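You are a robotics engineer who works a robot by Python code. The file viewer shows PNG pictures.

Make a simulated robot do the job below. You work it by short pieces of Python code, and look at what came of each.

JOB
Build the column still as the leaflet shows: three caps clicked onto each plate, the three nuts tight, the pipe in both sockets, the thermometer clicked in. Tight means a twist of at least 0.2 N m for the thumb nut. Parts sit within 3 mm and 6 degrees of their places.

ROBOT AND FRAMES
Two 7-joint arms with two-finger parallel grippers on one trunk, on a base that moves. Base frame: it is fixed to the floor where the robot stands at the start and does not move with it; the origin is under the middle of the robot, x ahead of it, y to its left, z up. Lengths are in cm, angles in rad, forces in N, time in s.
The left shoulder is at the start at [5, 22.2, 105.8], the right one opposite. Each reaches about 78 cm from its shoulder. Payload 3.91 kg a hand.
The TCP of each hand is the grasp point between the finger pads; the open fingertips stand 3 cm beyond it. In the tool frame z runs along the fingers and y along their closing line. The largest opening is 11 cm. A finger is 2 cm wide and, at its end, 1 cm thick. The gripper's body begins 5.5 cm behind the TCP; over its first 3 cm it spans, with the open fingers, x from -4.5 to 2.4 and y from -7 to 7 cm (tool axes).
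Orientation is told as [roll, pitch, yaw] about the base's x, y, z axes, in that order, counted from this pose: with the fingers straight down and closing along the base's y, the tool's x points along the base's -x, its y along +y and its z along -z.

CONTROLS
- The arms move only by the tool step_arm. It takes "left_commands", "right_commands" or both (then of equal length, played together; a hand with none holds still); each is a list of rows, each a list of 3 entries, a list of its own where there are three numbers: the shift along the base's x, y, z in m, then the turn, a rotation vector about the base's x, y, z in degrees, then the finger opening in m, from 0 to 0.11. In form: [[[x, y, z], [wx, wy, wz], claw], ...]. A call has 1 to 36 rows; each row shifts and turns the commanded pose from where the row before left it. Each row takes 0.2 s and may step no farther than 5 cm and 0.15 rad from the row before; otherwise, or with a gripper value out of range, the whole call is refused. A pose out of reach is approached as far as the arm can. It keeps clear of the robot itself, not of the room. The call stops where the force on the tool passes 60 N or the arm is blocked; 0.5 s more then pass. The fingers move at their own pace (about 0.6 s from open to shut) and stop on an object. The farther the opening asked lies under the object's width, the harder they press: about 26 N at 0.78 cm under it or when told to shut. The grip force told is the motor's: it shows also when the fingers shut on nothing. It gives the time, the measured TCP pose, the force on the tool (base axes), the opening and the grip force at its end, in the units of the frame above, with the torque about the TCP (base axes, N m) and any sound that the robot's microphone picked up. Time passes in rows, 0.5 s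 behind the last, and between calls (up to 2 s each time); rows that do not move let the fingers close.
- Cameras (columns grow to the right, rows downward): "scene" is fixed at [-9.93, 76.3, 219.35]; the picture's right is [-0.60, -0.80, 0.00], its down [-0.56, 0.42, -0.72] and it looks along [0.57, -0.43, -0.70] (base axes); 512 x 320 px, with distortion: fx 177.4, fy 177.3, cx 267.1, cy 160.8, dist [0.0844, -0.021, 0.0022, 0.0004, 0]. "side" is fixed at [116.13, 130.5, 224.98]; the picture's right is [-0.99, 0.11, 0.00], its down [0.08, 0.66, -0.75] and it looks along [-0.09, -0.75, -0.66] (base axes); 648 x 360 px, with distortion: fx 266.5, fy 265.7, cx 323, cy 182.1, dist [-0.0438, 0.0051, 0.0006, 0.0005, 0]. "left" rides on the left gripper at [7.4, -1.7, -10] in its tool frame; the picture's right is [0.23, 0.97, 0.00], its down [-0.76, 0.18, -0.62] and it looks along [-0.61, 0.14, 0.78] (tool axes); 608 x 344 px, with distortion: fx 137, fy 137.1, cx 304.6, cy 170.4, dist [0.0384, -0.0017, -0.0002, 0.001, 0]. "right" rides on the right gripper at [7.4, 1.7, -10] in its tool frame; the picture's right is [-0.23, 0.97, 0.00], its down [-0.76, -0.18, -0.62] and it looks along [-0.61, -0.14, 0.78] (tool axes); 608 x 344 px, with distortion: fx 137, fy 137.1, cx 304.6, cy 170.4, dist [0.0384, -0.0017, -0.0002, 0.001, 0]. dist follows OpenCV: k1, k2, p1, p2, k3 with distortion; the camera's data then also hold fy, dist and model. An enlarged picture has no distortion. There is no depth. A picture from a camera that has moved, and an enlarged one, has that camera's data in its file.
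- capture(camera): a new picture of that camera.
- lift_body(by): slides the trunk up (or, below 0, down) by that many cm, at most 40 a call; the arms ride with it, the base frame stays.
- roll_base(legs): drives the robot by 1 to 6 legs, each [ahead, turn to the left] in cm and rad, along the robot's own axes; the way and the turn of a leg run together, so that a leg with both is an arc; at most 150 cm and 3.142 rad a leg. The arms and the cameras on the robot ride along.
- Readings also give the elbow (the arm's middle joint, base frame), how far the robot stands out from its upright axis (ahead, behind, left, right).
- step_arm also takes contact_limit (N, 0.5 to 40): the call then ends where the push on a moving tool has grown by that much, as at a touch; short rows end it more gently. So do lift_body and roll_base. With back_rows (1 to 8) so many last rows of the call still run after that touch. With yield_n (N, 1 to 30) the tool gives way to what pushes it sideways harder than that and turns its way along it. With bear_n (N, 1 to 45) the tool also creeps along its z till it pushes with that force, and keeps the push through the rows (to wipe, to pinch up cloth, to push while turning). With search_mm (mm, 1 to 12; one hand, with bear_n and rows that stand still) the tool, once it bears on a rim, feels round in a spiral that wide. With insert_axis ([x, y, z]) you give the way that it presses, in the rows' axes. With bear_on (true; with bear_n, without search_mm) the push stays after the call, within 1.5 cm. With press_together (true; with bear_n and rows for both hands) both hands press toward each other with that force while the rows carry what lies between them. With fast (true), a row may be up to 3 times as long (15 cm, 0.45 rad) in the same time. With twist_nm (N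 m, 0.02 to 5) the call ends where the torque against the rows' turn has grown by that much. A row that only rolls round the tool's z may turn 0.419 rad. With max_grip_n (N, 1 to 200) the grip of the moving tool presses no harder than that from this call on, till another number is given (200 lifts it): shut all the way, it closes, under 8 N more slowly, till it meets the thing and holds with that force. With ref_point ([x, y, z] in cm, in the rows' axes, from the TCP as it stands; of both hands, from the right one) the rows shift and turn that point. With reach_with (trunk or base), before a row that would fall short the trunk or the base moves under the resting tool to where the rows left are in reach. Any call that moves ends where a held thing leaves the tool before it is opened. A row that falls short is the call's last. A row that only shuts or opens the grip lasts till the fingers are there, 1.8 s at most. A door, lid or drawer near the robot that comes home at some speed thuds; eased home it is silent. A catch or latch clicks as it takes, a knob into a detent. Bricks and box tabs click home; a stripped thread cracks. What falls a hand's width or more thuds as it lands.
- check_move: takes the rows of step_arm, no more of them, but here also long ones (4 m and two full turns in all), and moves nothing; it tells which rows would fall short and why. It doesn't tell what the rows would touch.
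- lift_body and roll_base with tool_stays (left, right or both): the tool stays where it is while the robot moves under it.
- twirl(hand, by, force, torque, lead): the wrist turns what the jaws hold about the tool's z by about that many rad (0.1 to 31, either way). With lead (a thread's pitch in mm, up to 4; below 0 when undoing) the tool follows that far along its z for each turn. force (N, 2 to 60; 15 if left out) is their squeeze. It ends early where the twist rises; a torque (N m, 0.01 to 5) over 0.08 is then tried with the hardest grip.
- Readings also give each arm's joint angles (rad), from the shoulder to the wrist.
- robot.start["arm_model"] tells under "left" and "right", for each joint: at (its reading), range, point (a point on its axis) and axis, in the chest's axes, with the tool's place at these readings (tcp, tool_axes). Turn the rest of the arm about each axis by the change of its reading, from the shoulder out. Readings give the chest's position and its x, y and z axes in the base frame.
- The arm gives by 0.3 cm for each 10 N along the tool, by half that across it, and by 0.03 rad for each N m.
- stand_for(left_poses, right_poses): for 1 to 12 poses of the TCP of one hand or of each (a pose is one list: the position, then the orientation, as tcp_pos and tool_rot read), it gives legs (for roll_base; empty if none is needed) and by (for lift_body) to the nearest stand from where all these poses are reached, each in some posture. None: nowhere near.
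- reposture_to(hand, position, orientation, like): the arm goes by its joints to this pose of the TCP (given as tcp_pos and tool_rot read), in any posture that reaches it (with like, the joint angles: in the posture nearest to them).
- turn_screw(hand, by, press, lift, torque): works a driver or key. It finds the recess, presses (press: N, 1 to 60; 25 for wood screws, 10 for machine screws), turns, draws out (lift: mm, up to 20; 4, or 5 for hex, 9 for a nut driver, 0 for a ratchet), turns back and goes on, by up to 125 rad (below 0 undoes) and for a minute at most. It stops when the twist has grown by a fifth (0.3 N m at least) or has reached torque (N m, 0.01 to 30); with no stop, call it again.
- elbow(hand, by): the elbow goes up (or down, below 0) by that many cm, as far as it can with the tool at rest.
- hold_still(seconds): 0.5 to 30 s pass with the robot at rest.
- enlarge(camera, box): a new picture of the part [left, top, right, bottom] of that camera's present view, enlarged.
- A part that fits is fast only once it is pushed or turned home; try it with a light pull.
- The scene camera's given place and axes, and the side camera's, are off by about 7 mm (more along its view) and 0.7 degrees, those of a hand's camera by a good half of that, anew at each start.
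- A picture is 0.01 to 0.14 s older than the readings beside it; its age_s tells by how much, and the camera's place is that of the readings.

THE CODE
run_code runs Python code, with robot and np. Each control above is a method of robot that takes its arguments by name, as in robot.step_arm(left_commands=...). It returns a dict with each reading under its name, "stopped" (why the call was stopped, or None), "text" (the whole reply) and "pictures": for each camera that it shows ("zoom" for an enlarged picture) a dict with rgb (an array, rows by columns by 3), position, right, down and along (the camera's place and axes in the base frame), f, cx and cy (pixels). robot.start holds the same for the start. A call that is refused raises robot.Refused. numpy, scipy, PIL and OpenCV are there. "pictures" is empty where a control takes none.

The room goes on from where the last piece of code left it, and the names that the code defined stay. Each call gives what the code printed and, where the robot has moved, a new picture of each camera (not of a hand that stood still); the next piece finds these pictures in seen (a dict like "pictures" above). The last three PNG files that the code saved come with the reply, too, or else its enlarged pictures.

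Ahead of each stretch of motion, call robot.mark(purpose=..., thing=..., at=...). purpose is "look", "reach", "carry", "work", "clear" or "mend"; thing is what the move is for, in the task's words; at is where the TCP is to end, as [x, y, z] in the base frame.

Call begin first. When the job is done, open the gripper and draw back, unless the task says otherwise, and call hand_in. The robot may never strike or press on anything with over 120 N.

Request:
begin()

```text
The code runs in /workdir/runs/start0.
time_s: 0.0
left_tcp_pos: [35.83, 18.71, 103.37]
left_tool_rot: [0.0, 0.001, 0.001]
left_wrist_force: [0.0, -0.6, 0.3]
left_wrist_torque: [0.02, 0.01, -0.01]
left_finger_gap: 10.99
left_grip_force: 0.1
left_joint angles: [1.923, 0.867, -1.403, 1.997, 1.974, -1.862, 1.21]
left_elbow: [24.32, 43.71, 113.48]
right_tcp_pos: [38.77, -11.06, 110.74]
right_tool_rot: [0.0, 0.001, -0.002]
right_wrist_force: [-0.1, 1.3, 0.9]
right_wrist_torque: [0.01, -0.02, 0.01]
right_finger_gap: 11.02
right_grip_force: 0.0
right_joint angles: [1.967, 0.51, -1.276, 1.637, -1.154, 2.011, -1.864]
right_elbow: [29.82, -35.09, 116.91]
trunk travel left (down, up): [-30.0, 18.2]
robot x, y, heading: [0.12, 0.03, -0.001]
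stands out: [43.3, 29.3, 49.9, 41.8]
chest position: [-0.03, 0.01, 105.75]
chest axes: [[1.0, 0.0, 0.0], [0.0, 1.0, 0.0], [0.0, 0.0, 1.0]]
at 0 s; pictures: scene, right, left, side
```

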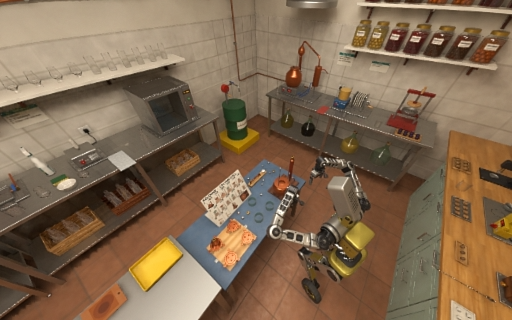

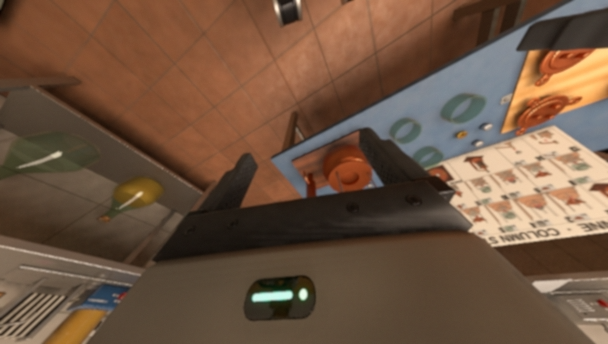

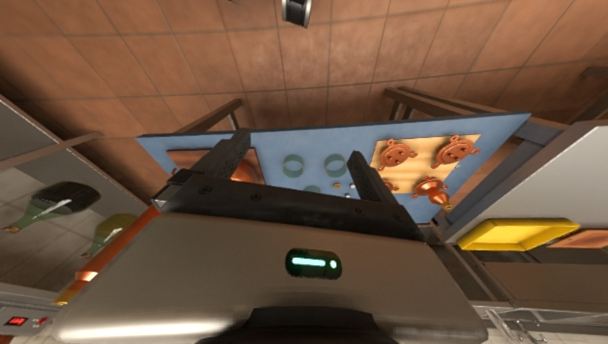

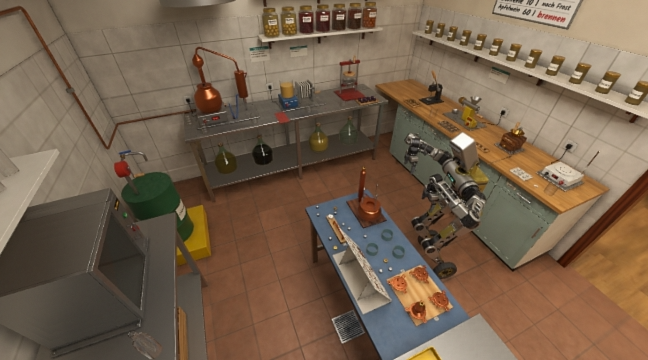

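```python
import cv2, json
from PIL import Image
print(robot.start.keys())
def save(p,name):
    Image.fromarray(p['rgb']).save(name)
r=robot.enlarge(camera='scene',box=[195,165,260,230]); save(r['pictures']['zoom'],'a.png'); print(r['text']); print({k:(v if k!='rgb' else v.shape) for k,v in r['pictures']['zoom'].items()})
r=robot.enlarge(camera='scene',box=[190,150,320,280]); save(r['pictures']['zoom'],'b.png')
r=robot.enlarge(camera='side',box=[300,160,470,330]); save(r['pictures']['zoom'],'c.png')
print(robot.start['arm_model'])
```

```text
dict_keys(['stopped', 'text', 'time_s', 'left_tcp_pos', 'left_tool_rot', 'left_wrist_force', 'left_wrist_torque', 'left_finger_gap', 'left_grip_force', 'left_joint angles', 'left_elbow', 'right_tcp_pos', 'right_tool_rot', 'right_wrist_force', 'right_wrist_torque', 'right_finger_gap', 'right_grip_force', 'right_joint angles', 'right_elbow', 'trunk travel left (down, up)', 'robot x, y, heading', 'stands out', 'chest position', 'chest axes', 'pictures', 'arm_model'])
4.98 times; it has an f, cx and cy of its own
{'position': array([ -9.93,  76.3 , 219.35]), 'right': array([-0.6037, -0.7972,  0.    ]), 'down': array([-0.5573,  0.422 , -0.7151]), 'along': array([ 0.5701, -0.4317, -0.6991]), 'f': 884.3, 'cx': 450.8, 'cy': -20.5, 'age_s': 0.078, 'rgb': (320, 512, 3)}
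{'left': {'at': [1.92423, 0.86656, -1.4029, 1.99596, 1.97414, -1.86192, 1.20969], 'range': [[-1.15192, 2.96706], [-0.40143, 2.56563], [-2.56563, 2.56563], [0.03491, 2.51327], [-2.86234, 2.86234], [-2.00713, 2.00713], [-3.00197, 3.00197]], 'point': [[5.0, 15.78, 0.0], [5.0, 22.22, 0.0], [10.42, 29.03, 2.0], [24.37, 43.63, 7.5], [29.13, 36.23, 10.9], [35.77, 18.69, 16.53], [35.77, 18.69, 11.03]], 'axis': [[0.0, -1.0, 0.0], [-0.3461, 0.0, 0.9382], [-0.6074, -0.7622, -0.2241], [0.4607, -0.1082, -0.8809], [-0.339, 0.8959, -0.2873], [-0.9353, -0.3539, -0.0001], [-0.0002, 0.0001, 1.0]], 'slides': [False, False, False, False, False, False, False], 'tcp': [35.78, 18.69, -2.47], 'tool_axes': [[-1.0, -0.0008, -0.0002], [-0.0008, 1.0, -0.0001], [0.0002, -0.0001, -1.0]]}, 'right': {'at': [1.96734, 0.50894, -1.27531, 1.63712, -1.15366, 2.00992, -1.86436], 'range': [[-1.15192, 2.96706], [-0.40143, 2.56563], [-2.56563, 2.56563], [0.03491, 2.51327], [-2.86234, 2.86234], [-2.00713, 2.00713], [-3.00197, 3.00197]], 'point': [[5.0, -15.78, 0.0], [5.0, -22.22, 0.0], [12.19, -26.57, 3.01], [29.61, -35.06, 10.93], [33.68, -27.94, 15.59], [38.84, -10.98, 23.92], [38.84, -10.98, 18.42]], 'axis': [[0.0, -1.0, 0.0], [0.3862, 0.0, -0.9224], [0.8055, -0.4873, 0.3372], [-0.5004, -0.2543, 0.8276], [0.2634, 0.8659, 0.4253], [-0.9568, 0.2908, 0.0005], [-0.0005, 0.0003, -1.0]], 'slides': [False, False, False, False, False, False, False], 'tcp': [38.83, -10.98, 4.92], 'tool_axes': [[-1.0, 0.0015, 0.0005], [0.0015, 1.0, 0.0003], [-0.0005, 0.0003, -1.0]]}}
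at 0 s; pictures: a.png, b.png, c.png
```

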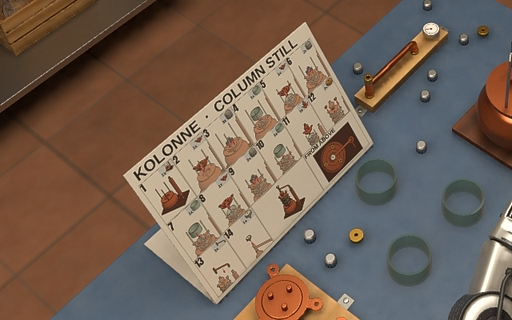

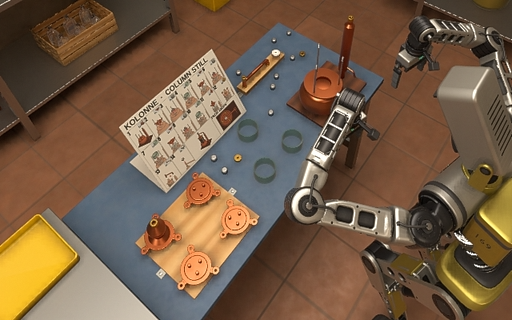

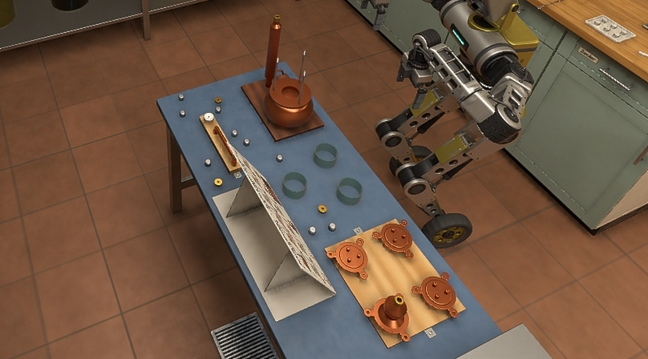

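```python
def zoom(cam,box,name=None,up=1):
    r=robot.enlarge(camera=cam,box=[int(b) for b in box]); p=r['pictures']['zoom']
    if name:
        im=Image.fromarray(p['rgb'])
        if up!=1: im=im.resize((int(im.width*up),int(im.height*up)),Image.LANCZOS)
        im.save(name)
    return p
p=zoom('scene',[198,168,256,226],'a.png',2.5)
print(p['f'],p['rgb'].shape)
p=zoom('right',[430,120,608,250],'b.png',2)
p=zoom('right',[460,150,560,230],'c.png',2)
```

```text
991.1 (320, 512, 3)
at 0 s; pictures: a.png, b.png, c.png
```

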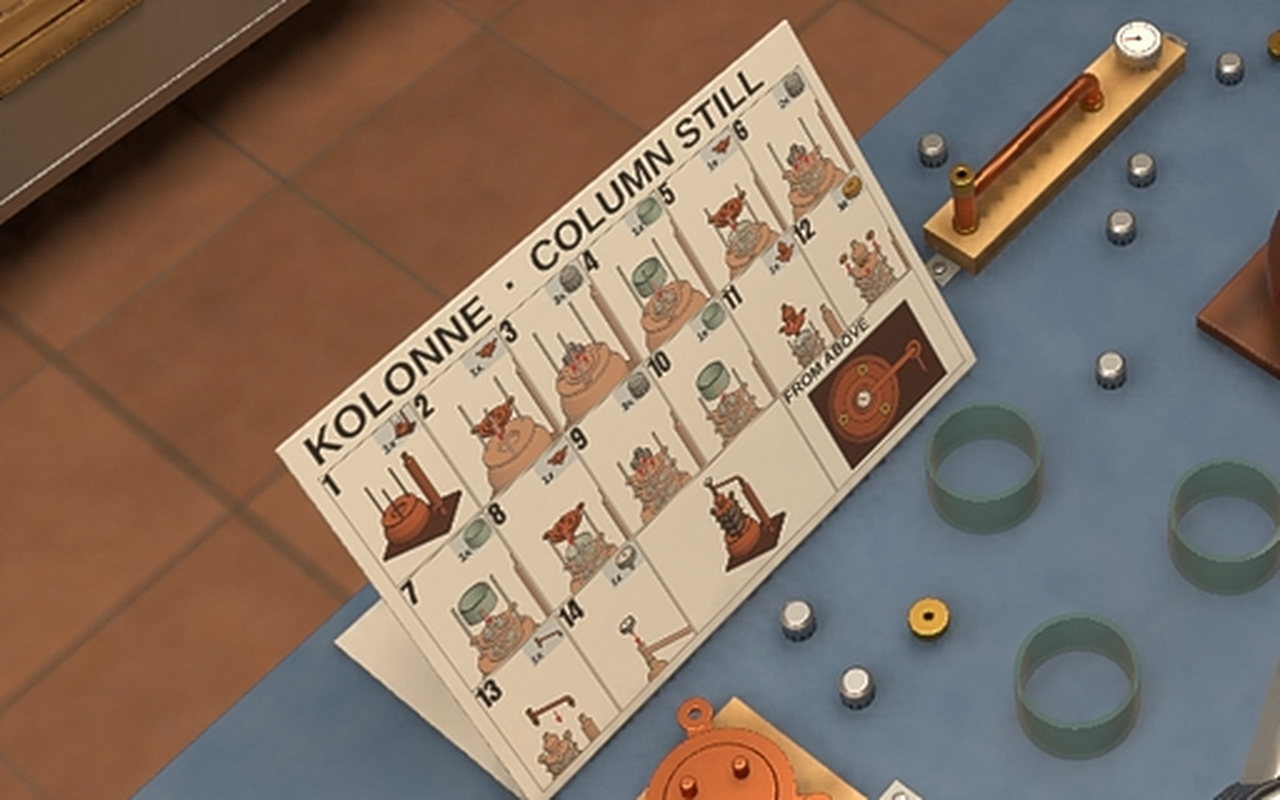

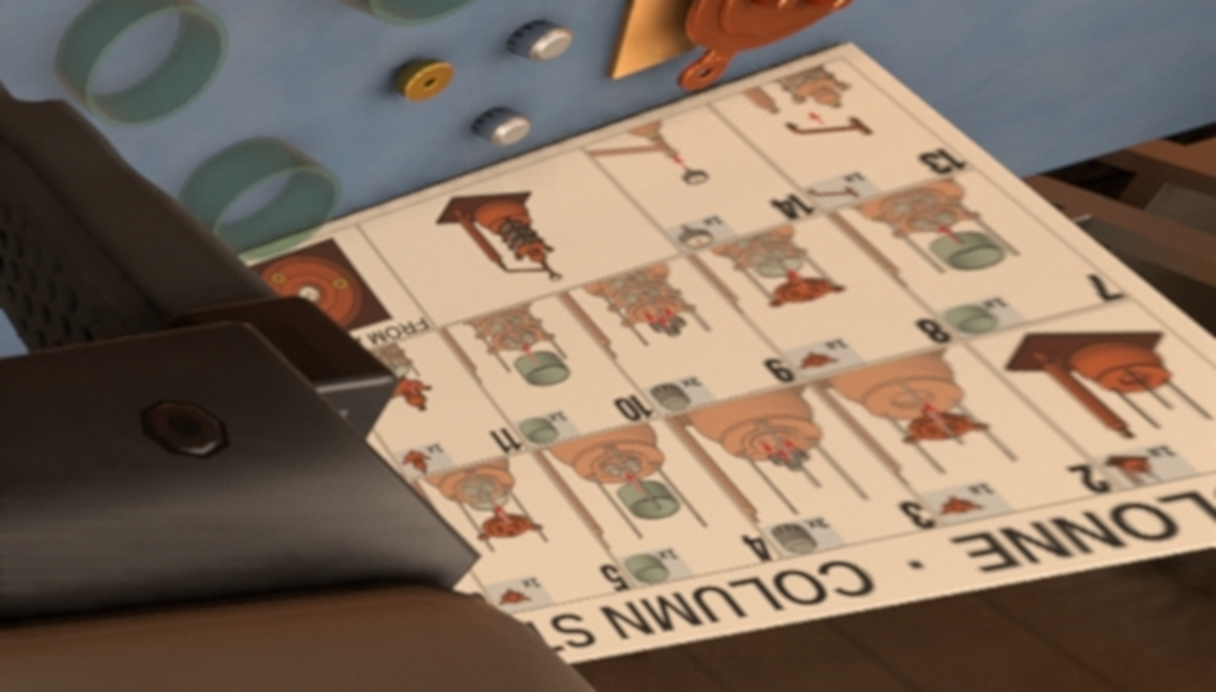

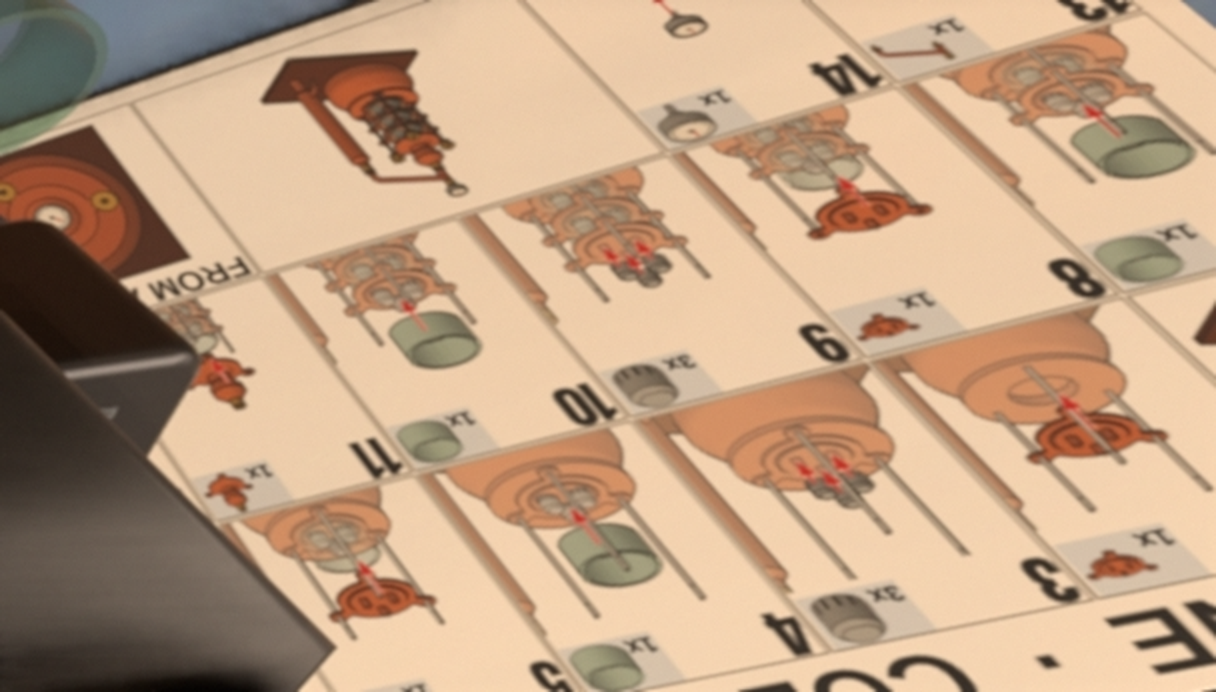

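```python
p=zoom('scene',[255,150,320,203],'a.png',2.5)
p=zoom('scene',[198,215,262,268],'b.png',2.5)
p=zoom('side',[325,160,415,222],'c.png',2)
```

```text
at 0 s; pictures: a.png, b.png, c.png
```

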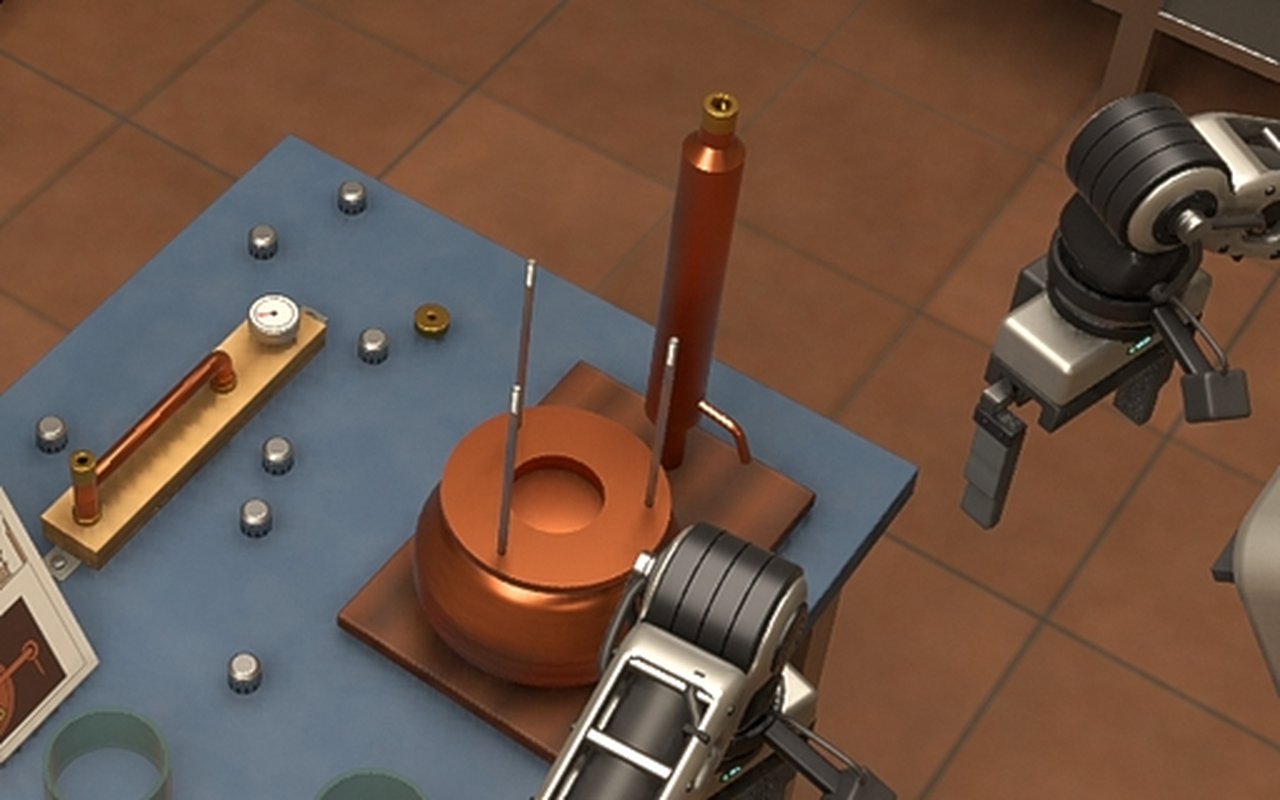

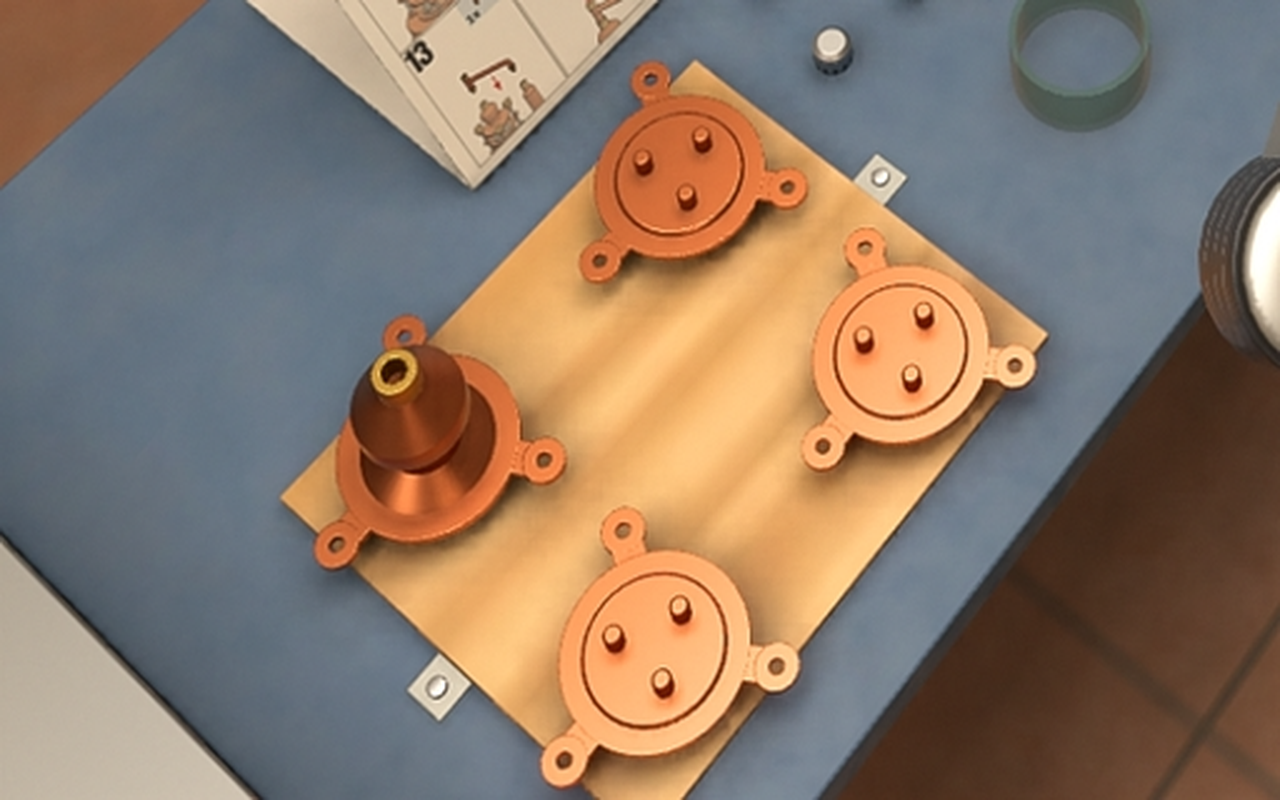

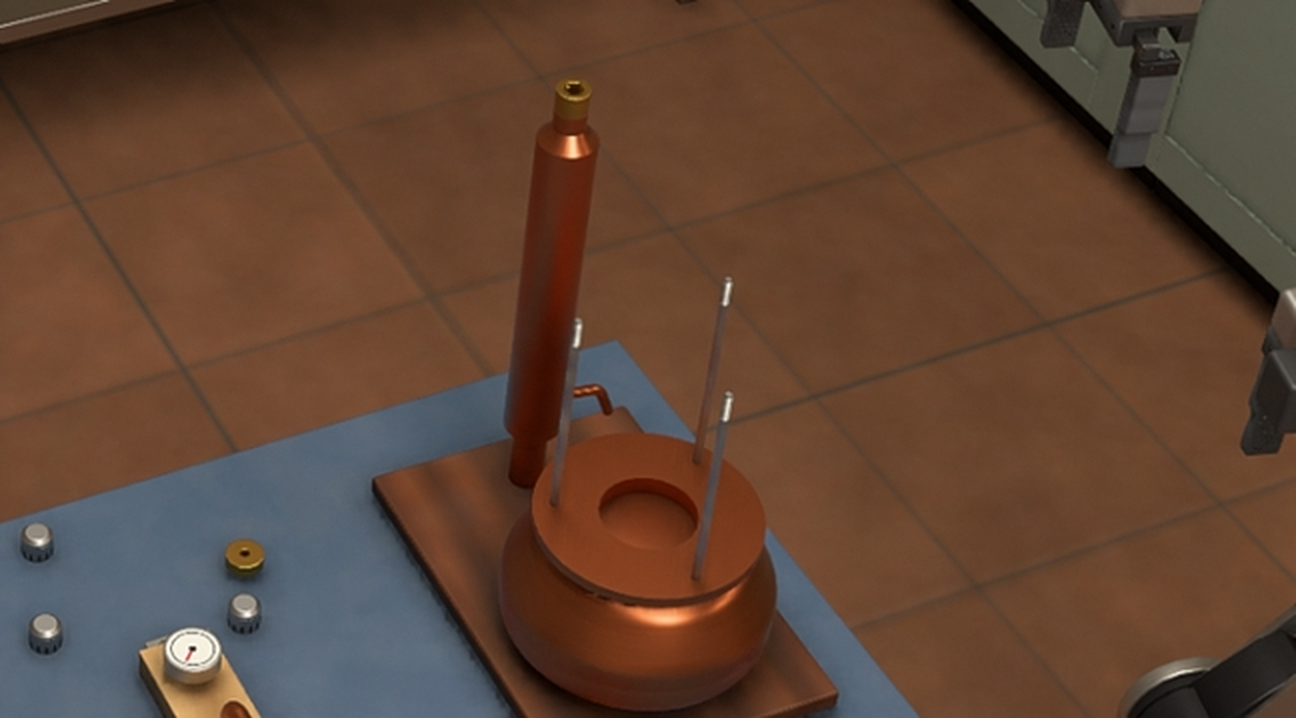

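```python
p=zoom('side',[375,260,465,322],'a.png',2)
p=zoom('left',[365,125,490,215],'b.png',2)
p=zoom('right',[285,130,385,205],'c.png',2)
```

```text
at 0 s; pictures: a.png, b.png, c.png
```

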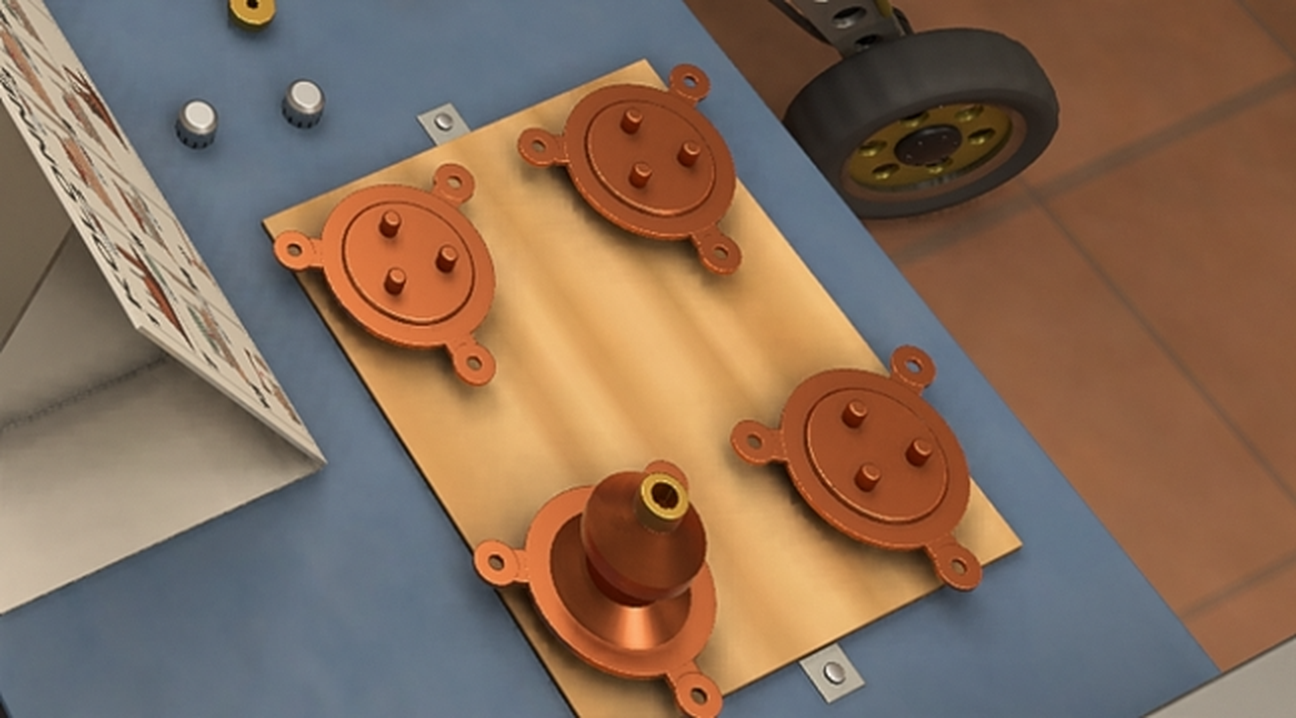

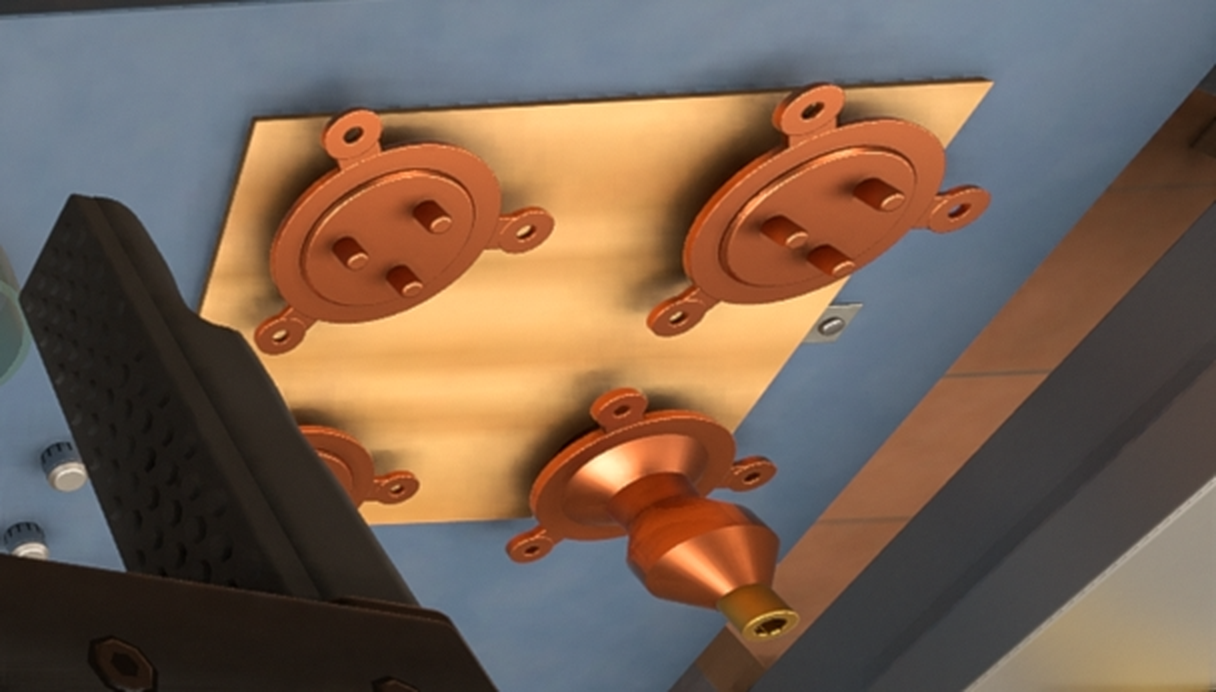

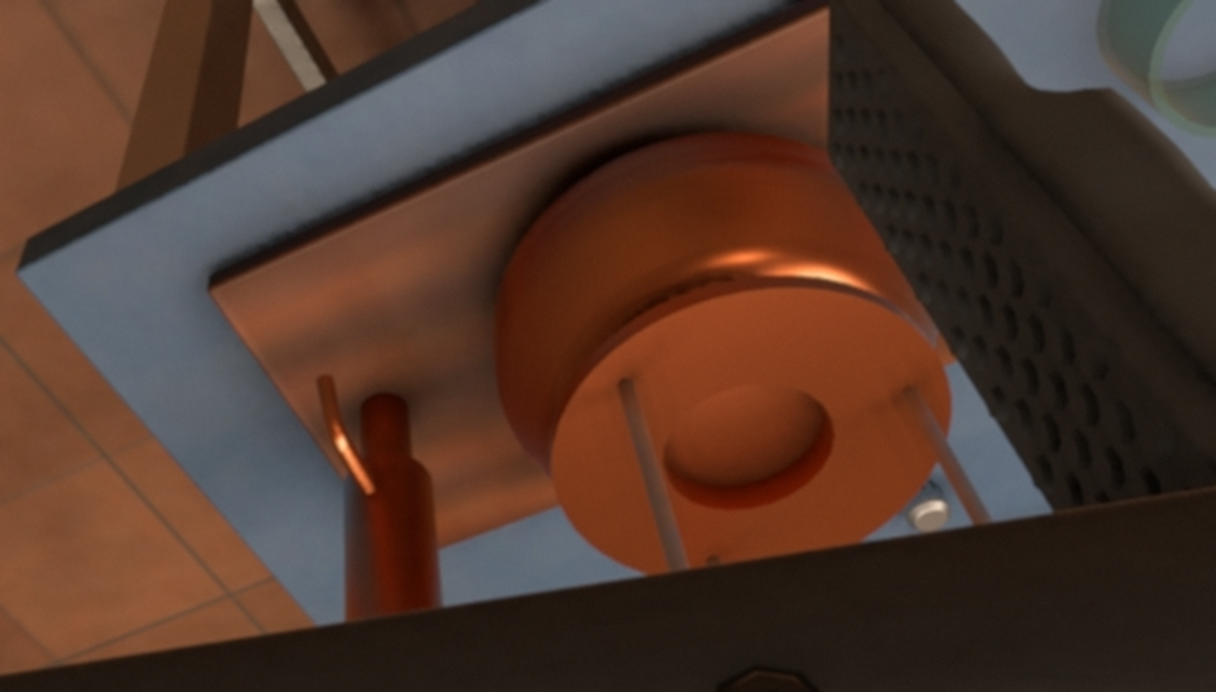

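```python
import time
from PIL import ImageDraw
from scipy.spatial.transform import Rotation as Rot
from scipy.optimize import least_squares
np.set_printoptions(precision=3,suppress=True,linewidth=160)
Z={}
def zoom(cam,box,key=None,name=None,up=2):
    r=robot.enlarge(camera=cam,box=[int(b) for b in box]); p=dict(r['pictures']['zoom']); p['cam']=cam; p['up']=up
    p['r']={k:v for k,v in r.items() if k not in('pictures',)}
    if key: Z[key]=p
    if name:
        im=Image.fromarray(p['rgb'])
        if up!=1: im=im.resize((int(im.width*up),int(im.height*up)),Image.LANCZOS)
        im.save(name)
    return p
p=zoom('scene',[255,150,320,203],'s1',None,2.5)
p=zoom('scene',[198,215,262,268],'s2',None,2.5)
p=zoom('scene',[198,168,256,226],'s0',None,2.5)
p=zoom('side',[325,160,415,222],'d1',None,2)
p=zoom('side',[375,260,465,322],'d2',None,2)
p=zoom('left',[365,125,490,215],'l1',None,2)
p=zoom('right',[285,130,385,205],'r1',None,2)
p=zoom('right',[430,120,608,250],'r0',None,2)
for k,p in Z.items(): print(k,{a:b for a,b in p.items() if a not in('rgb','r')})
print(p['r'])
p=zoom('side',[310,200,400,262],'d3','a.png',2)
p=zoom('side',[345,222,435,284],'d4','b.png',2)
p=zoom('left',[265,130,375,210],'l2','c.png',2)
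```

```text
s1 {'position': array([ -9.93,  76.3 , 219.35]), 'right': array([-0.604, -0.797,  0.   ]), 'down': array([-0.557,  0.422, -0.715]), 'along': array([ 0.57 , -0.432, -0.699]), 'f': 1075.2, 'cx': 133.5, 'cy': 65.6, 'age_s': 0.078, 'cam': 'scene', 'up': 2.5}
s2 {'position': array([ -9.93,  76.3 , 219.35]), 'right': array([-0.604, -0.797,  0.   ]), 'down': array([-0.557,  0.422, -0.715]), 'along': array([ 0.57 , -0.432, -0.699]), 'f': 1113.3, 'cx': 484.2, 'cy': -333.4, 'age_s': 0.078, 'cam': 'scene', 'up': 2.5}
s0 {'position': array([ -9.93,  76.3 , 219.35]), 'right': array([-0.604, -0.797,  0.   ]), 'down': array([-0.557,  0.422, -0.715]), 'along': array([ 0.57 , -0.432, -0.699]), 'f': 991.1, 'cx': 477.3, 'cy': -39.6, 'age_s': 0.078, 'cam': 'scene', 'up': 2.5}
d1 {'position': array([116.13, 130.5 , 224.98]), 'right': array([-0.994,  0.114,  0.   ]), 'down': array([ 0.075,  0.657, -0.75 ]), 'along': array([-0.085, -0.745, -0.661]), 'f': 1532.9, 'cx': 51.9, 'cy': 128.0, 'age_s': 0.091, 'cam': 'side', 'up': 2}
d2 {'position': array([116.13, 130.5 , 224.98]), 'right': array([-0.994,  0.114,  0.   ]), 'down': array([ 0.075,  0.657, -0.75 ]), 'along': array([-0.085, -0.745, -0.661]), 'f': 1474.3, 'cx': -222.4, 'cy': -434.5, 'age_s': 0.091, 'cam': 'side', 'up': 2}
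l1 {'position': array([ 28.5 ,  16.89, 113.34]), 'right': array([-0.228,  0.974,  0.001]), 'down': array([0.761, 0.177, 0.624]), 'along': array([ 0.607,  0.143, -0.781]), 'f': 532.8, 'cx': -151.6, 'cy': 174.2, 'age_s': 0.016, 'cam': 'left', 'up': 2}
r1 {'position': array([ 31.41,  -9.27, 120.76]), 'right': array([ 0.228,  0.974, -0.001]), 'down': array([ 0.763, -0.178,  0.621]), 'along': array([ 0.604, -0.143, -0.784]), 'f': 633.8, 'cx': 165.8, 'cy': 185.9, 'age_s': 0.041, 'cam': 'right', 'up': 2}
r0 {'position': array([ 31.41,  -9.27, 120.76]), 'right': array([ 0.228,  0.974, -0.001]), 'down': array([ 0.763, -0.178,  0.621]), 'along': array([ 0.604, -0.143, -0.784]), 'f': 378.8, 'cx': -201.3, 'cy': 134.3, 'age_s': 0.041, 'cam': 'right', 'up': 2}
{'stopped': None, 'text': '2.76 times; it has an f, cx and cy of its own', '2.76 times; it has an f, cx and cy of its own': ''}
at 0 s; pictures: a.png, b.png, c.png
```

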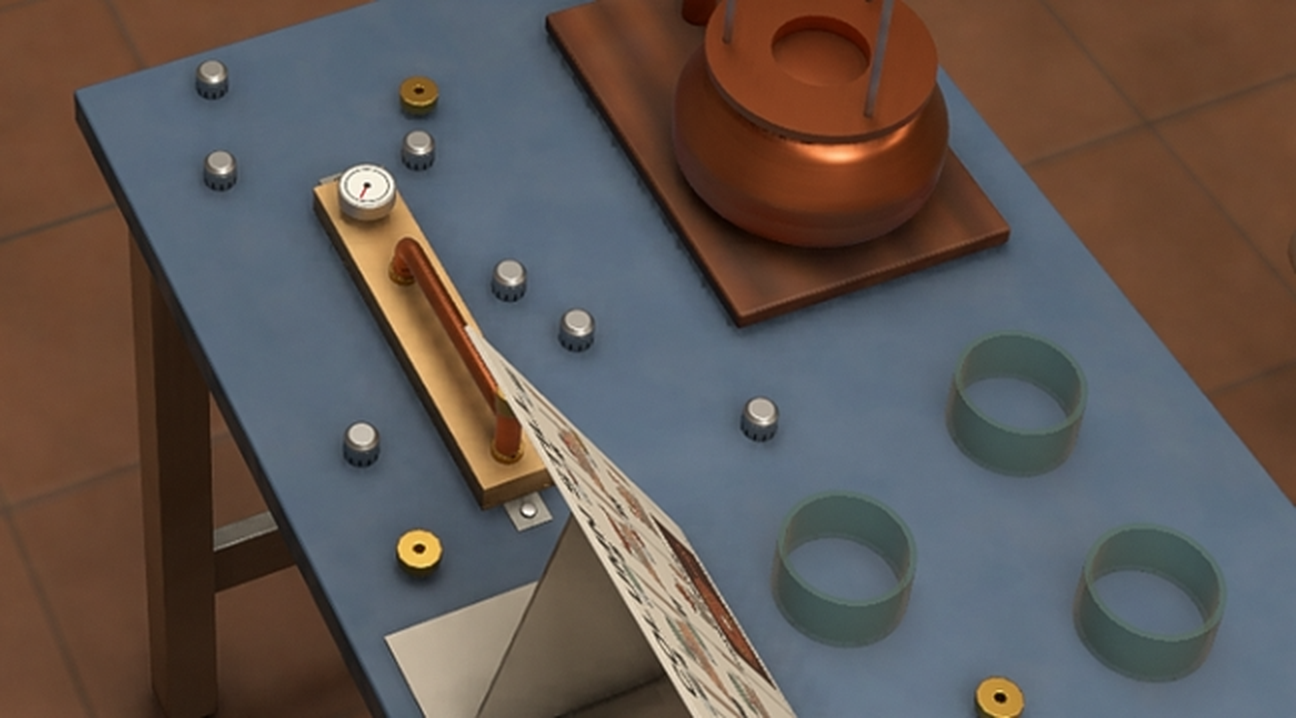

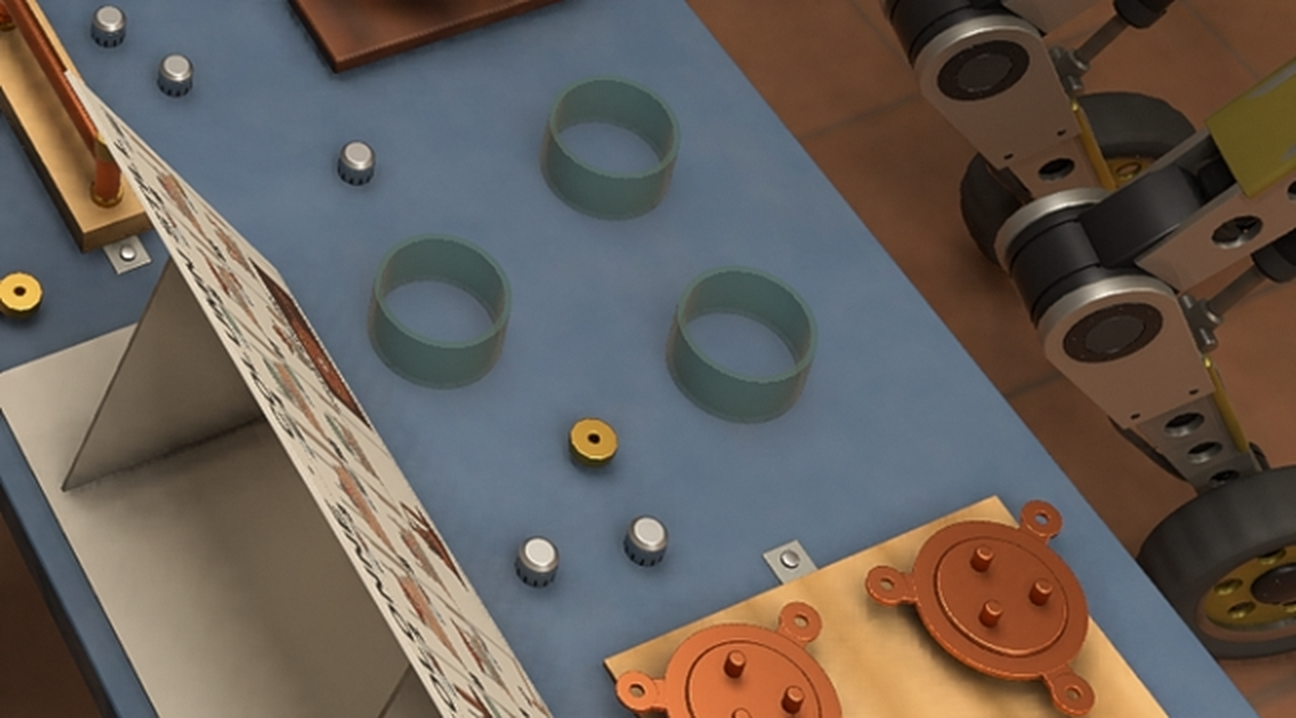

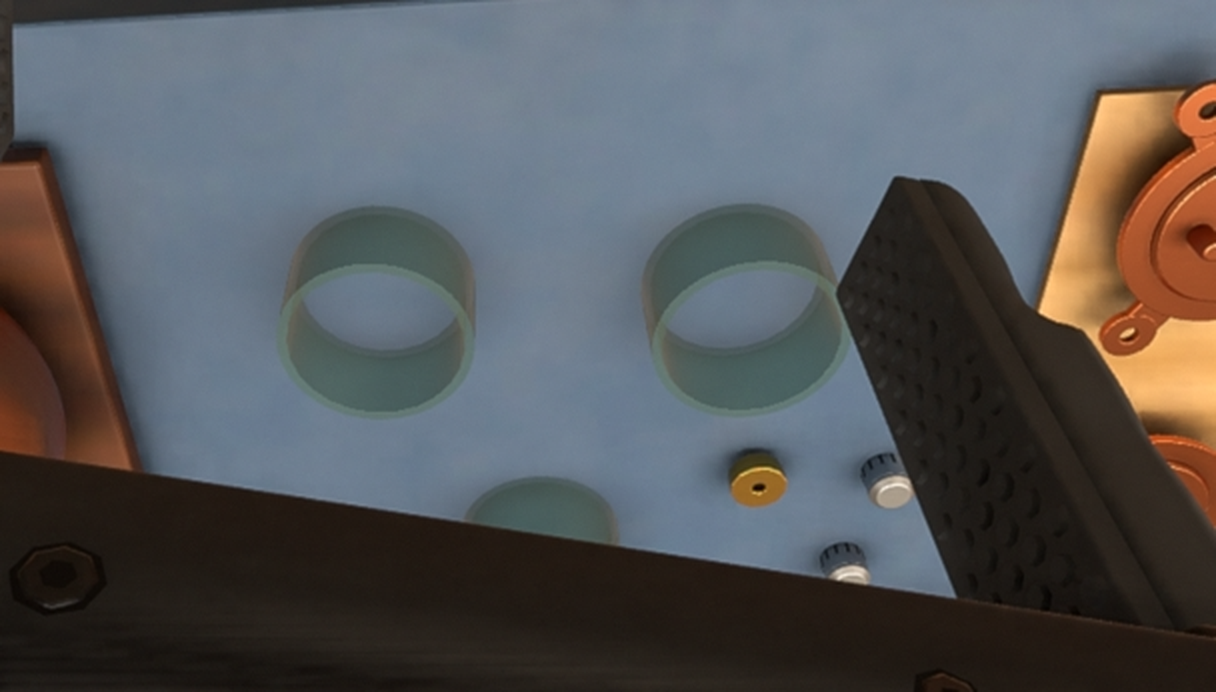

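```python
OBS=[]
def ob(z,**kw):
    for k,v in kw.items(): OBS.append((k,z,float(v[0]),float(v[1])))
ob('s1',rA=(531,263),rB=(516,388),rC=(673,341),rBb=(501,552),rCb=(650,504),cond=(720,102),c1=(352,190),c2=(262,234),c3=(373,337),c4=(277,447),c5=(255,510),c6=(51,426),c7=(244,664),n1=(432,317),th=(273,313),ps=(82,461),b1=(582,362),b2=(814,494),b4=(338,619),t1=(290,135),t2=(917,466),scr3=(58,562))
ob('d1',rA=(577,321),rB=(728,395),rC=(728,281),rAb=(555,503),rBb=(698,577),rCb=(698,461),cond=(573,88),c1=(37,534),c2=(45,625),c3=(244,604),n1=(244,553),th=(192,649),b1=(373,480),b2=(625,406),b3=(837,695),t2=(617,341))
ob('d3',c1=(212,70),c2=(220,161),c3=(418,141),c4=(509,271),c5=(577,320),c6=(361,434),c7=(760,409),n1=(419,91),n3=(419,549),n2=(999,696),th=(367,186),t1=(75,93),b1=(546,17),b4=(740,318),b3=(1009,231),scr3=(528,510),g1=(1020,388),g2=(847,549),g3=(1154,584))
ob('d4',n2=(594,438),c8=(538,553),c9=(647,531),scr1=(789,559),g1=(614,129),g2=(442,291),g3=(747,325))
ob('s0',c8=(797,612),c9=(856,680),n2=(928,616),c7=(1111,362),c6=(932,143),c4=(1141,163),c5=(1121,220),th=(1138,38),ps=(963,175),scr3=(940,269),g2=(985,454),g3=(1078,671),Lf1=(785,19),Lf2=(275,450),Lf3=(977,359))
ob('d3',Lf1=(466,326))
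ob('d2',Lf2=(137,327),Lf4=(326,462))
ob('s2',Lf4=(473,187),P1a=(650,78),P1b=(787,187),P1c=(599,261),P1p=(702,134),P1q=(643,157),P1r=(686,192),P2a=(864,247),P2b=(1015,366),P2c=(822,446),P2p=(924,310),P2q=(863,333),P2r=(912,372),P3a=(623,530),P3b=(777,666),P3c=(564,760),P3p=(680,604),P3q=(613,633),P3r=(662,677),Ha=(405,336),Hb=(544,460),Hc=(337,544),Ht=(394,371),scr1=(881,177),scr2=(437,686),w1=(696,60),w2=(1047,333),w4=(281,497),c9=(832,42))
ob('d2',P1a=(294,249),P1b=(454,183),P1c=(474,363),P1p=(391,218),P1r=(448,253),P1q=(395,276),P2a=(539,146),P2b=(690,82),P2c=(720,253),P2p=(633,116),P2r=(690,149),P2q=(641,169),P3a=(753,441),P3b=(913,366),P3c=(959,566),P3p=(856,408),P3r=(922,446),P3q=(869,472),Ha=(496,562),Hc=(699,695),Ht=(664,494),scr1=(444,121),scr2=(834,671),w1=(263,221),w2=(645,59),w3=(1021,545),c8=(198,113),c9=(304,94))
ob('l1',P2b=(353,134),P2c=(527,231),P2a=(280,336),P2p=(355,259),P2r=(437,223),P2q=(410,288),P3b=(811,110),P3c=(960,209),P3a=(677,316),P3p=(795,239),P3r=(891,201),P3q=(842,268),Hb=(620,410),Hc=(752,475),Ha=(531,549),Ht=(770,625),P1c=(397,487),scr2=(832,325),w2=(254,120),w3=(993,80),c9=(68,479))
ob('l2',n2=(759,487),c9=(894,495),w2=(1099,92),P2a=(1128,335),g1=(376,342),g3=(750,338))
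ob('r1',rCb=(626,383),rBb=(909,392),b2=(210,289),t2=(19,271),c7=(930,517))
ob('r0',n2=(431,81),c9=(553,45),c8=(513,131),w1=(612,78),P1a=(704,73))
def uv(z,u,v):
    up=Z[z]['up']; return (u+.5)/up-.5,(v+.5)/up-.5
CAL={c:np.zeros(6) for c in('scene','side','left','right')}  # errors in camera axes: dpos(cm), drot(rad)
def campose(p,cal=None):
    c=(CAL if cal is None else cal)[p['cam']]
    R=np.array([p['right'],p['down'],p['along']]).T
    U,S,Vt=np.linalg.svd(R);R=U@Vt
    return np.array(p['position'])+R@c[:3], R@Rot.from_rotvec(c[3:]).as_matrix()
def proj(z,X,cal=None,disp=True):
    p=Z[z]; o,R=campose(p,cal); q=(np.asarray(X,float)-o)@R
    u=p['f']*q[...,0]/q[...,2]+p['cx']; v=p['f']*q[...,1]/q[...,2]+p['cy']
    if disp: u=(u+.5)*p['up']-.5; v=(v+.5)*p['up']-.5
    return np.stack([u,v],-1)
def ray(z,u,v,cal=None):
    p=Z[z]; o,R=campose(p,cal); u,v=uv(z,u,v)
    d=R@np.array([(u-p['cx'])/p['f'],(v-p['cy'])/p['f'],1]); return o,d/np.linalg.norm(d)
def onz(z,u,v,h):
    o,d=ray(z,u,v); return o+d*(h-o[2])/d[2]
def tri(lst):
    A=np.zeros((3,3));b=np.zeros(3)
    for z,u,v in lst:
        o,d=ray(z,u,v);M=np.eye(3)-np.outer(d,d);A+=M;b+=M@o
    return np.linalg.solve(A,b)
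PT={}
def bundle(verbose=True):
    names=[n for n in dict.fromkeys(o[0] for o in OBS) if len(set((Z[o[1]]['cam'],tuple(np.round(Z[o[1]]['position'],0))) for o in OBS if o[0]==n))>1]
    X0=np.array([tri([o[1:] for o in OBS if o[0]==n]) for n in names])
    cams=list(CAL); obs=[o for o in OBS if o[0] in names]; idx={n:i for i,n in enumerate(names)}
    byz={}
    for o in obs: byz.setdefault(o[1],[]).append(o)
    def res(x):
        cal={c:x[6*i:6*i+6] for i,c in enumerate(cams)}; X=x[24:].reshape(-1,3); r=[]
        for z,l in byz.items():
            r.append(((proj(z,X[[idx[o[0]] for o in l]],cal)-np.array([o[2:] for o in l]))/1.5).ravel())
        for c in cams:
            s=(0.5,0.008) if c in('scene','side') else (0.25,0.005)
            r.append(cal[c][:3]/s[0]); r.append(cal[c][3:]/s[1])
        return np.concatenate(r)
    s=least_squares(res,np.r_[np.concatenate([CAL[c] for c in cams]),X0.ravel()],loss='soft_l1',f_scale=2,x_scale='jac')
    for i,c in enumerate(cams): CAL[c]=s.x[6*i:6*i+6]
    for n,X in zip(names,s.x[24:].reshape(-1,3)): PT[n]=X
    if verbose:
        for c in cams: print(c,CAL[c][:3],np.degrees(CAL[c][3:]))
        for n in names: print(n,PT[n].round(2),[ (o[1],round(float(np.linalg.norm(proj(o[1],PT[n])-o[2:])),1)) for o in obs if o[0]==n])
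bundle()
```

```text
scene [-0.028 -0.155 -0.748] [-0.113  0.536 -0.489]
side [ 0.443 -0.13   0.233] [ 0.346 -0.238 -0.014]
left [-0.049  0.056 -0.179] [-0.065 -0.116  0.346]
right [ 0.111 -0.023  0.479] [ 0.094 -0.18  -0.006]
rA [72.32 -3.17 99.88] [('s1', 1.0), ('d1', 1.0)]
rB [64.98  4.22 99.97] [('s1', 0.0), ('d1', 0.0)]
rC [62.28 -5.79 99.88] [('s1', 0.1), ('d1', 0.1)]
rBb [64.87  4.38 84.52] [('s1', 0.7), ('d1', 0.5), ('r1', 0.6)]
rCb [62.17 -5.63 84.48] [('s1', 2.1), ('d1', 1.2), ('r1', 0.8)]
cond [ 70.41 -16.03 107.68] [('s1', 0.1), ('d1', 0.1)]
c1 [104.57 -14.52  73.47] [('s1', 0.0), ('d1', 0.6), ('d3', 0.6)]
c2 [104.83  -6.12  73.53] [('s1', 0.0), ('d1', 0.4), ('d3', 0.4)]
c3 [91.51 -6.44 73.56] [('s1', 0.4), ('d1', 0.1), ('d3', 0.2)]
c4 [87.34  5.31 73.53] [('s1', 0.5), ('d3', 0.0), ('s0', 0.6)]
c5 [83.75  9.8  73.58] [('s1', 0.3), ('d3', 0.4), ('s0', 0.2)]
c6 [98.42 17.   73.56] [('s1', 0.2), ('d3', 0.4), ('s0', 0.6)]
c7 [75.9  15.77 70.12] [('s1', 9.9), ('d3', 46.1), ('s0', 8.8), ('r1', 210.6)]
n1 [ 90.75 -11.36  73.18] [('s1', 0.4), ('d1', 0.5), ('d3', 0.8)]
th [95.8  -0.57 76.21] [('s1', 0.3), ('d1', 0.3), ('d3', 0.8), ('s0', 0.9)]
b1 [ 80.85 -17.4   73.09] [('s1', 0.7), ('d1', 0.6), ('d3', 0.1)]
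b2 [ 61.81 -22.14  73.52] [('s1', 0.1), ('d1', 0.6), ('r1', 0.3)]
b4 [73.38 10.49 73.12] [('s1', 1.1), ('d3', 1.1)]
t1 [114.   -15.52  71.4 ] [('s1', 0.9), ('d3', 0.8)]
t2 [ 60.09 -30.98  71.62] [('s1', 1.7), ('d1', 0.3), ('r1', 0.8)]
scr3 [89.03 22.55 72.09] [('s1', 0.7), ('d3', 0.0), ('s0', 0.7)]
n2 [64.96 38.98 73.46] [('d3', 2.1), ('d4', 0.8), ('s0', 0.2), ('l2', 0.6), ('r0', 1.9)]
g1 [58.39 19.56 75.77] [('d3', 2.1), ('d4', 1.5), ('l2', 0.4)]
g2 [71.75 29.82 75.65] [('d3', 0.1), ('d4', 1.0), ('s0', 1.1)]
g3 [54.86 34.18 75.83] [('d3', 1.2), ('d4', 0.5), ('s0', 1.3), ('l2', 0.9)]
c8 [70.16 45.75 73.71] [('d4', 1.3), ('s0', 0.6), ('d2', 1.2), ('r0', 1.5)]
c9 [63.78 45.2  73.72] [('d4', 1.6), ('s0', 0.6), ('s2', 1.2), ('d2', 1.5), ('l1', 0.6), ('l2', 2.2), ('r0', 1.4)]
scr1 [55.98 46.89 72.2 ] [('d4', 0.8), ('s2', 0.5), ('d2', 0.5)]
Lf1 [94.86 29.19 98.33] [('s0', 0.7), ('d3', 0.6)]
Lf2 [83.15 69.42 98.36] [('s0', 0.1), ('d2', 0.1)]
Lf4 [68.69 65.21 72.61] [('d2', 0.2), ('s2', 0.2)]
P1a [67.49 54.6  74.5 ] [('s2', 0.7), ('d2', 0.6), ('r0', 0.4)]
P1b [57.54 51.77 74.42] [('s2', 0.5), ('d2', 0.5)]
P1c [59.95 61.83 74.44] [('s2', 0.8), ('d2', 0.5), ('l1', 0.8)]
P1p [62.19 54.16 75.93] [('s2', 0.4), ('d2', 0.3)]
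P1q [63.   57.35 75.83] [('s2', 0.2), ('d2', 0.2)]
P1r [59.82 56.48 75.98] [('s2', 0.1), ('d2', 0.1)]
P2a [52.17 50.18 74.48] [('s2', 0.4), ('d2', 1.2), ('l1', 0.4), ('l2', 0.3)]
P2b [42.18 47.31 74.45] [('s2', 0.6), ('d2', 0.3), ('l1', 0.5)]
P2c [44.66 57.4  74.49] [('s2', 0.3), ('d2', 0.3), ('l1', 0.5)]
P2p [46.87 49.76 75.9 ] [('s2', 0.4), ('d2', 0.5), ('l1', 0.3)]
P2q [47.68 52.94 75.97] [('s2', 0.6), ('d2', 0.1), ('l1', 0.5)]
P2r [44.53 52.01 75.9 ] [('s2', 0.7), ('d2', 1.0), ('l1', 0.2)]
P3a [47.14 67.41 74.44] [('s2', 0.3), ('d2', 0.3), ('l1', 0.2)]
P3b [37.19 64.54 74.46] [('s2', 0.5), ('d2', 0.4), ('l1', 0.7)]
P3c [39.61 74.61 74.55] [('s2', 0.5), ('d2', 0.3), ('l1', 0.3)]
P3p [41.87 67.   76.03] [('s2', 0.6), ('d2', 0.6), ('l1', 0.3)]
P3q [42.65 70.21 76.03] [('s2', 0.7), ('d2', 0.8), ('l1', 0.4)]
P3r [39.48 69.27 76.05] [('s2', 0.5), ('d2', 0.8), ('l1', 0.3)]
Ha [62.43 71.85 74.62] [('s2', 0.7), ('d2', 0.5), ('l1', 0.5)]
Hb [52.53 68.98 74.57] [('s2', 1.1), ('l1', 1.1)]
Hc [54.93 79.03 74.65] [('s2', 0.4), ('d2', 0.3), ('l1', 0.2)]
Ht [56.62 73.27 83.72] [('s2', 0.6), ('d2', 0.5), ('l1', 0.3)]
scr2 [46.95 77.95 72.36] [('s2', 0.8), ('d2', 0.5), ('l1', 0.6)]
w1 [68.04 51.71 72.42] [('s2', 0.9), ('d2', 1.4), ('r0', 0.8)]
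w2 [43.25 44.47 72.35] [('s2', 1.9), ('d2', 1.6), ('l1', 0.9), ('l2', 1.2)]
w3 [34.9  73.19 72.45] [('d2', 0.6), ('l1', 0.3)]
at 0 s; pictures: none, as the robot has not moved
```

```python
OBS[:]=[o for o in OBS if not(o[0]=='c7' and o[1]=='r1')]
bundle(False); print(PT['c7'])
p=zoom('scene',[300,152,340,186],'s3','a.png',2.5);print(p['f'])
p=zoom('side',[398,130,448,172],'d5','b.png',2);print(p['f'])
p=zoom('side',[415,165,465,225],'d6','c.png',2);print(p['f'])
```

```text
[73.885 17.942 73.719]
1676.4
2243.5
1570.8
at 0 s; pictures: a.png, b.png, c.png
```

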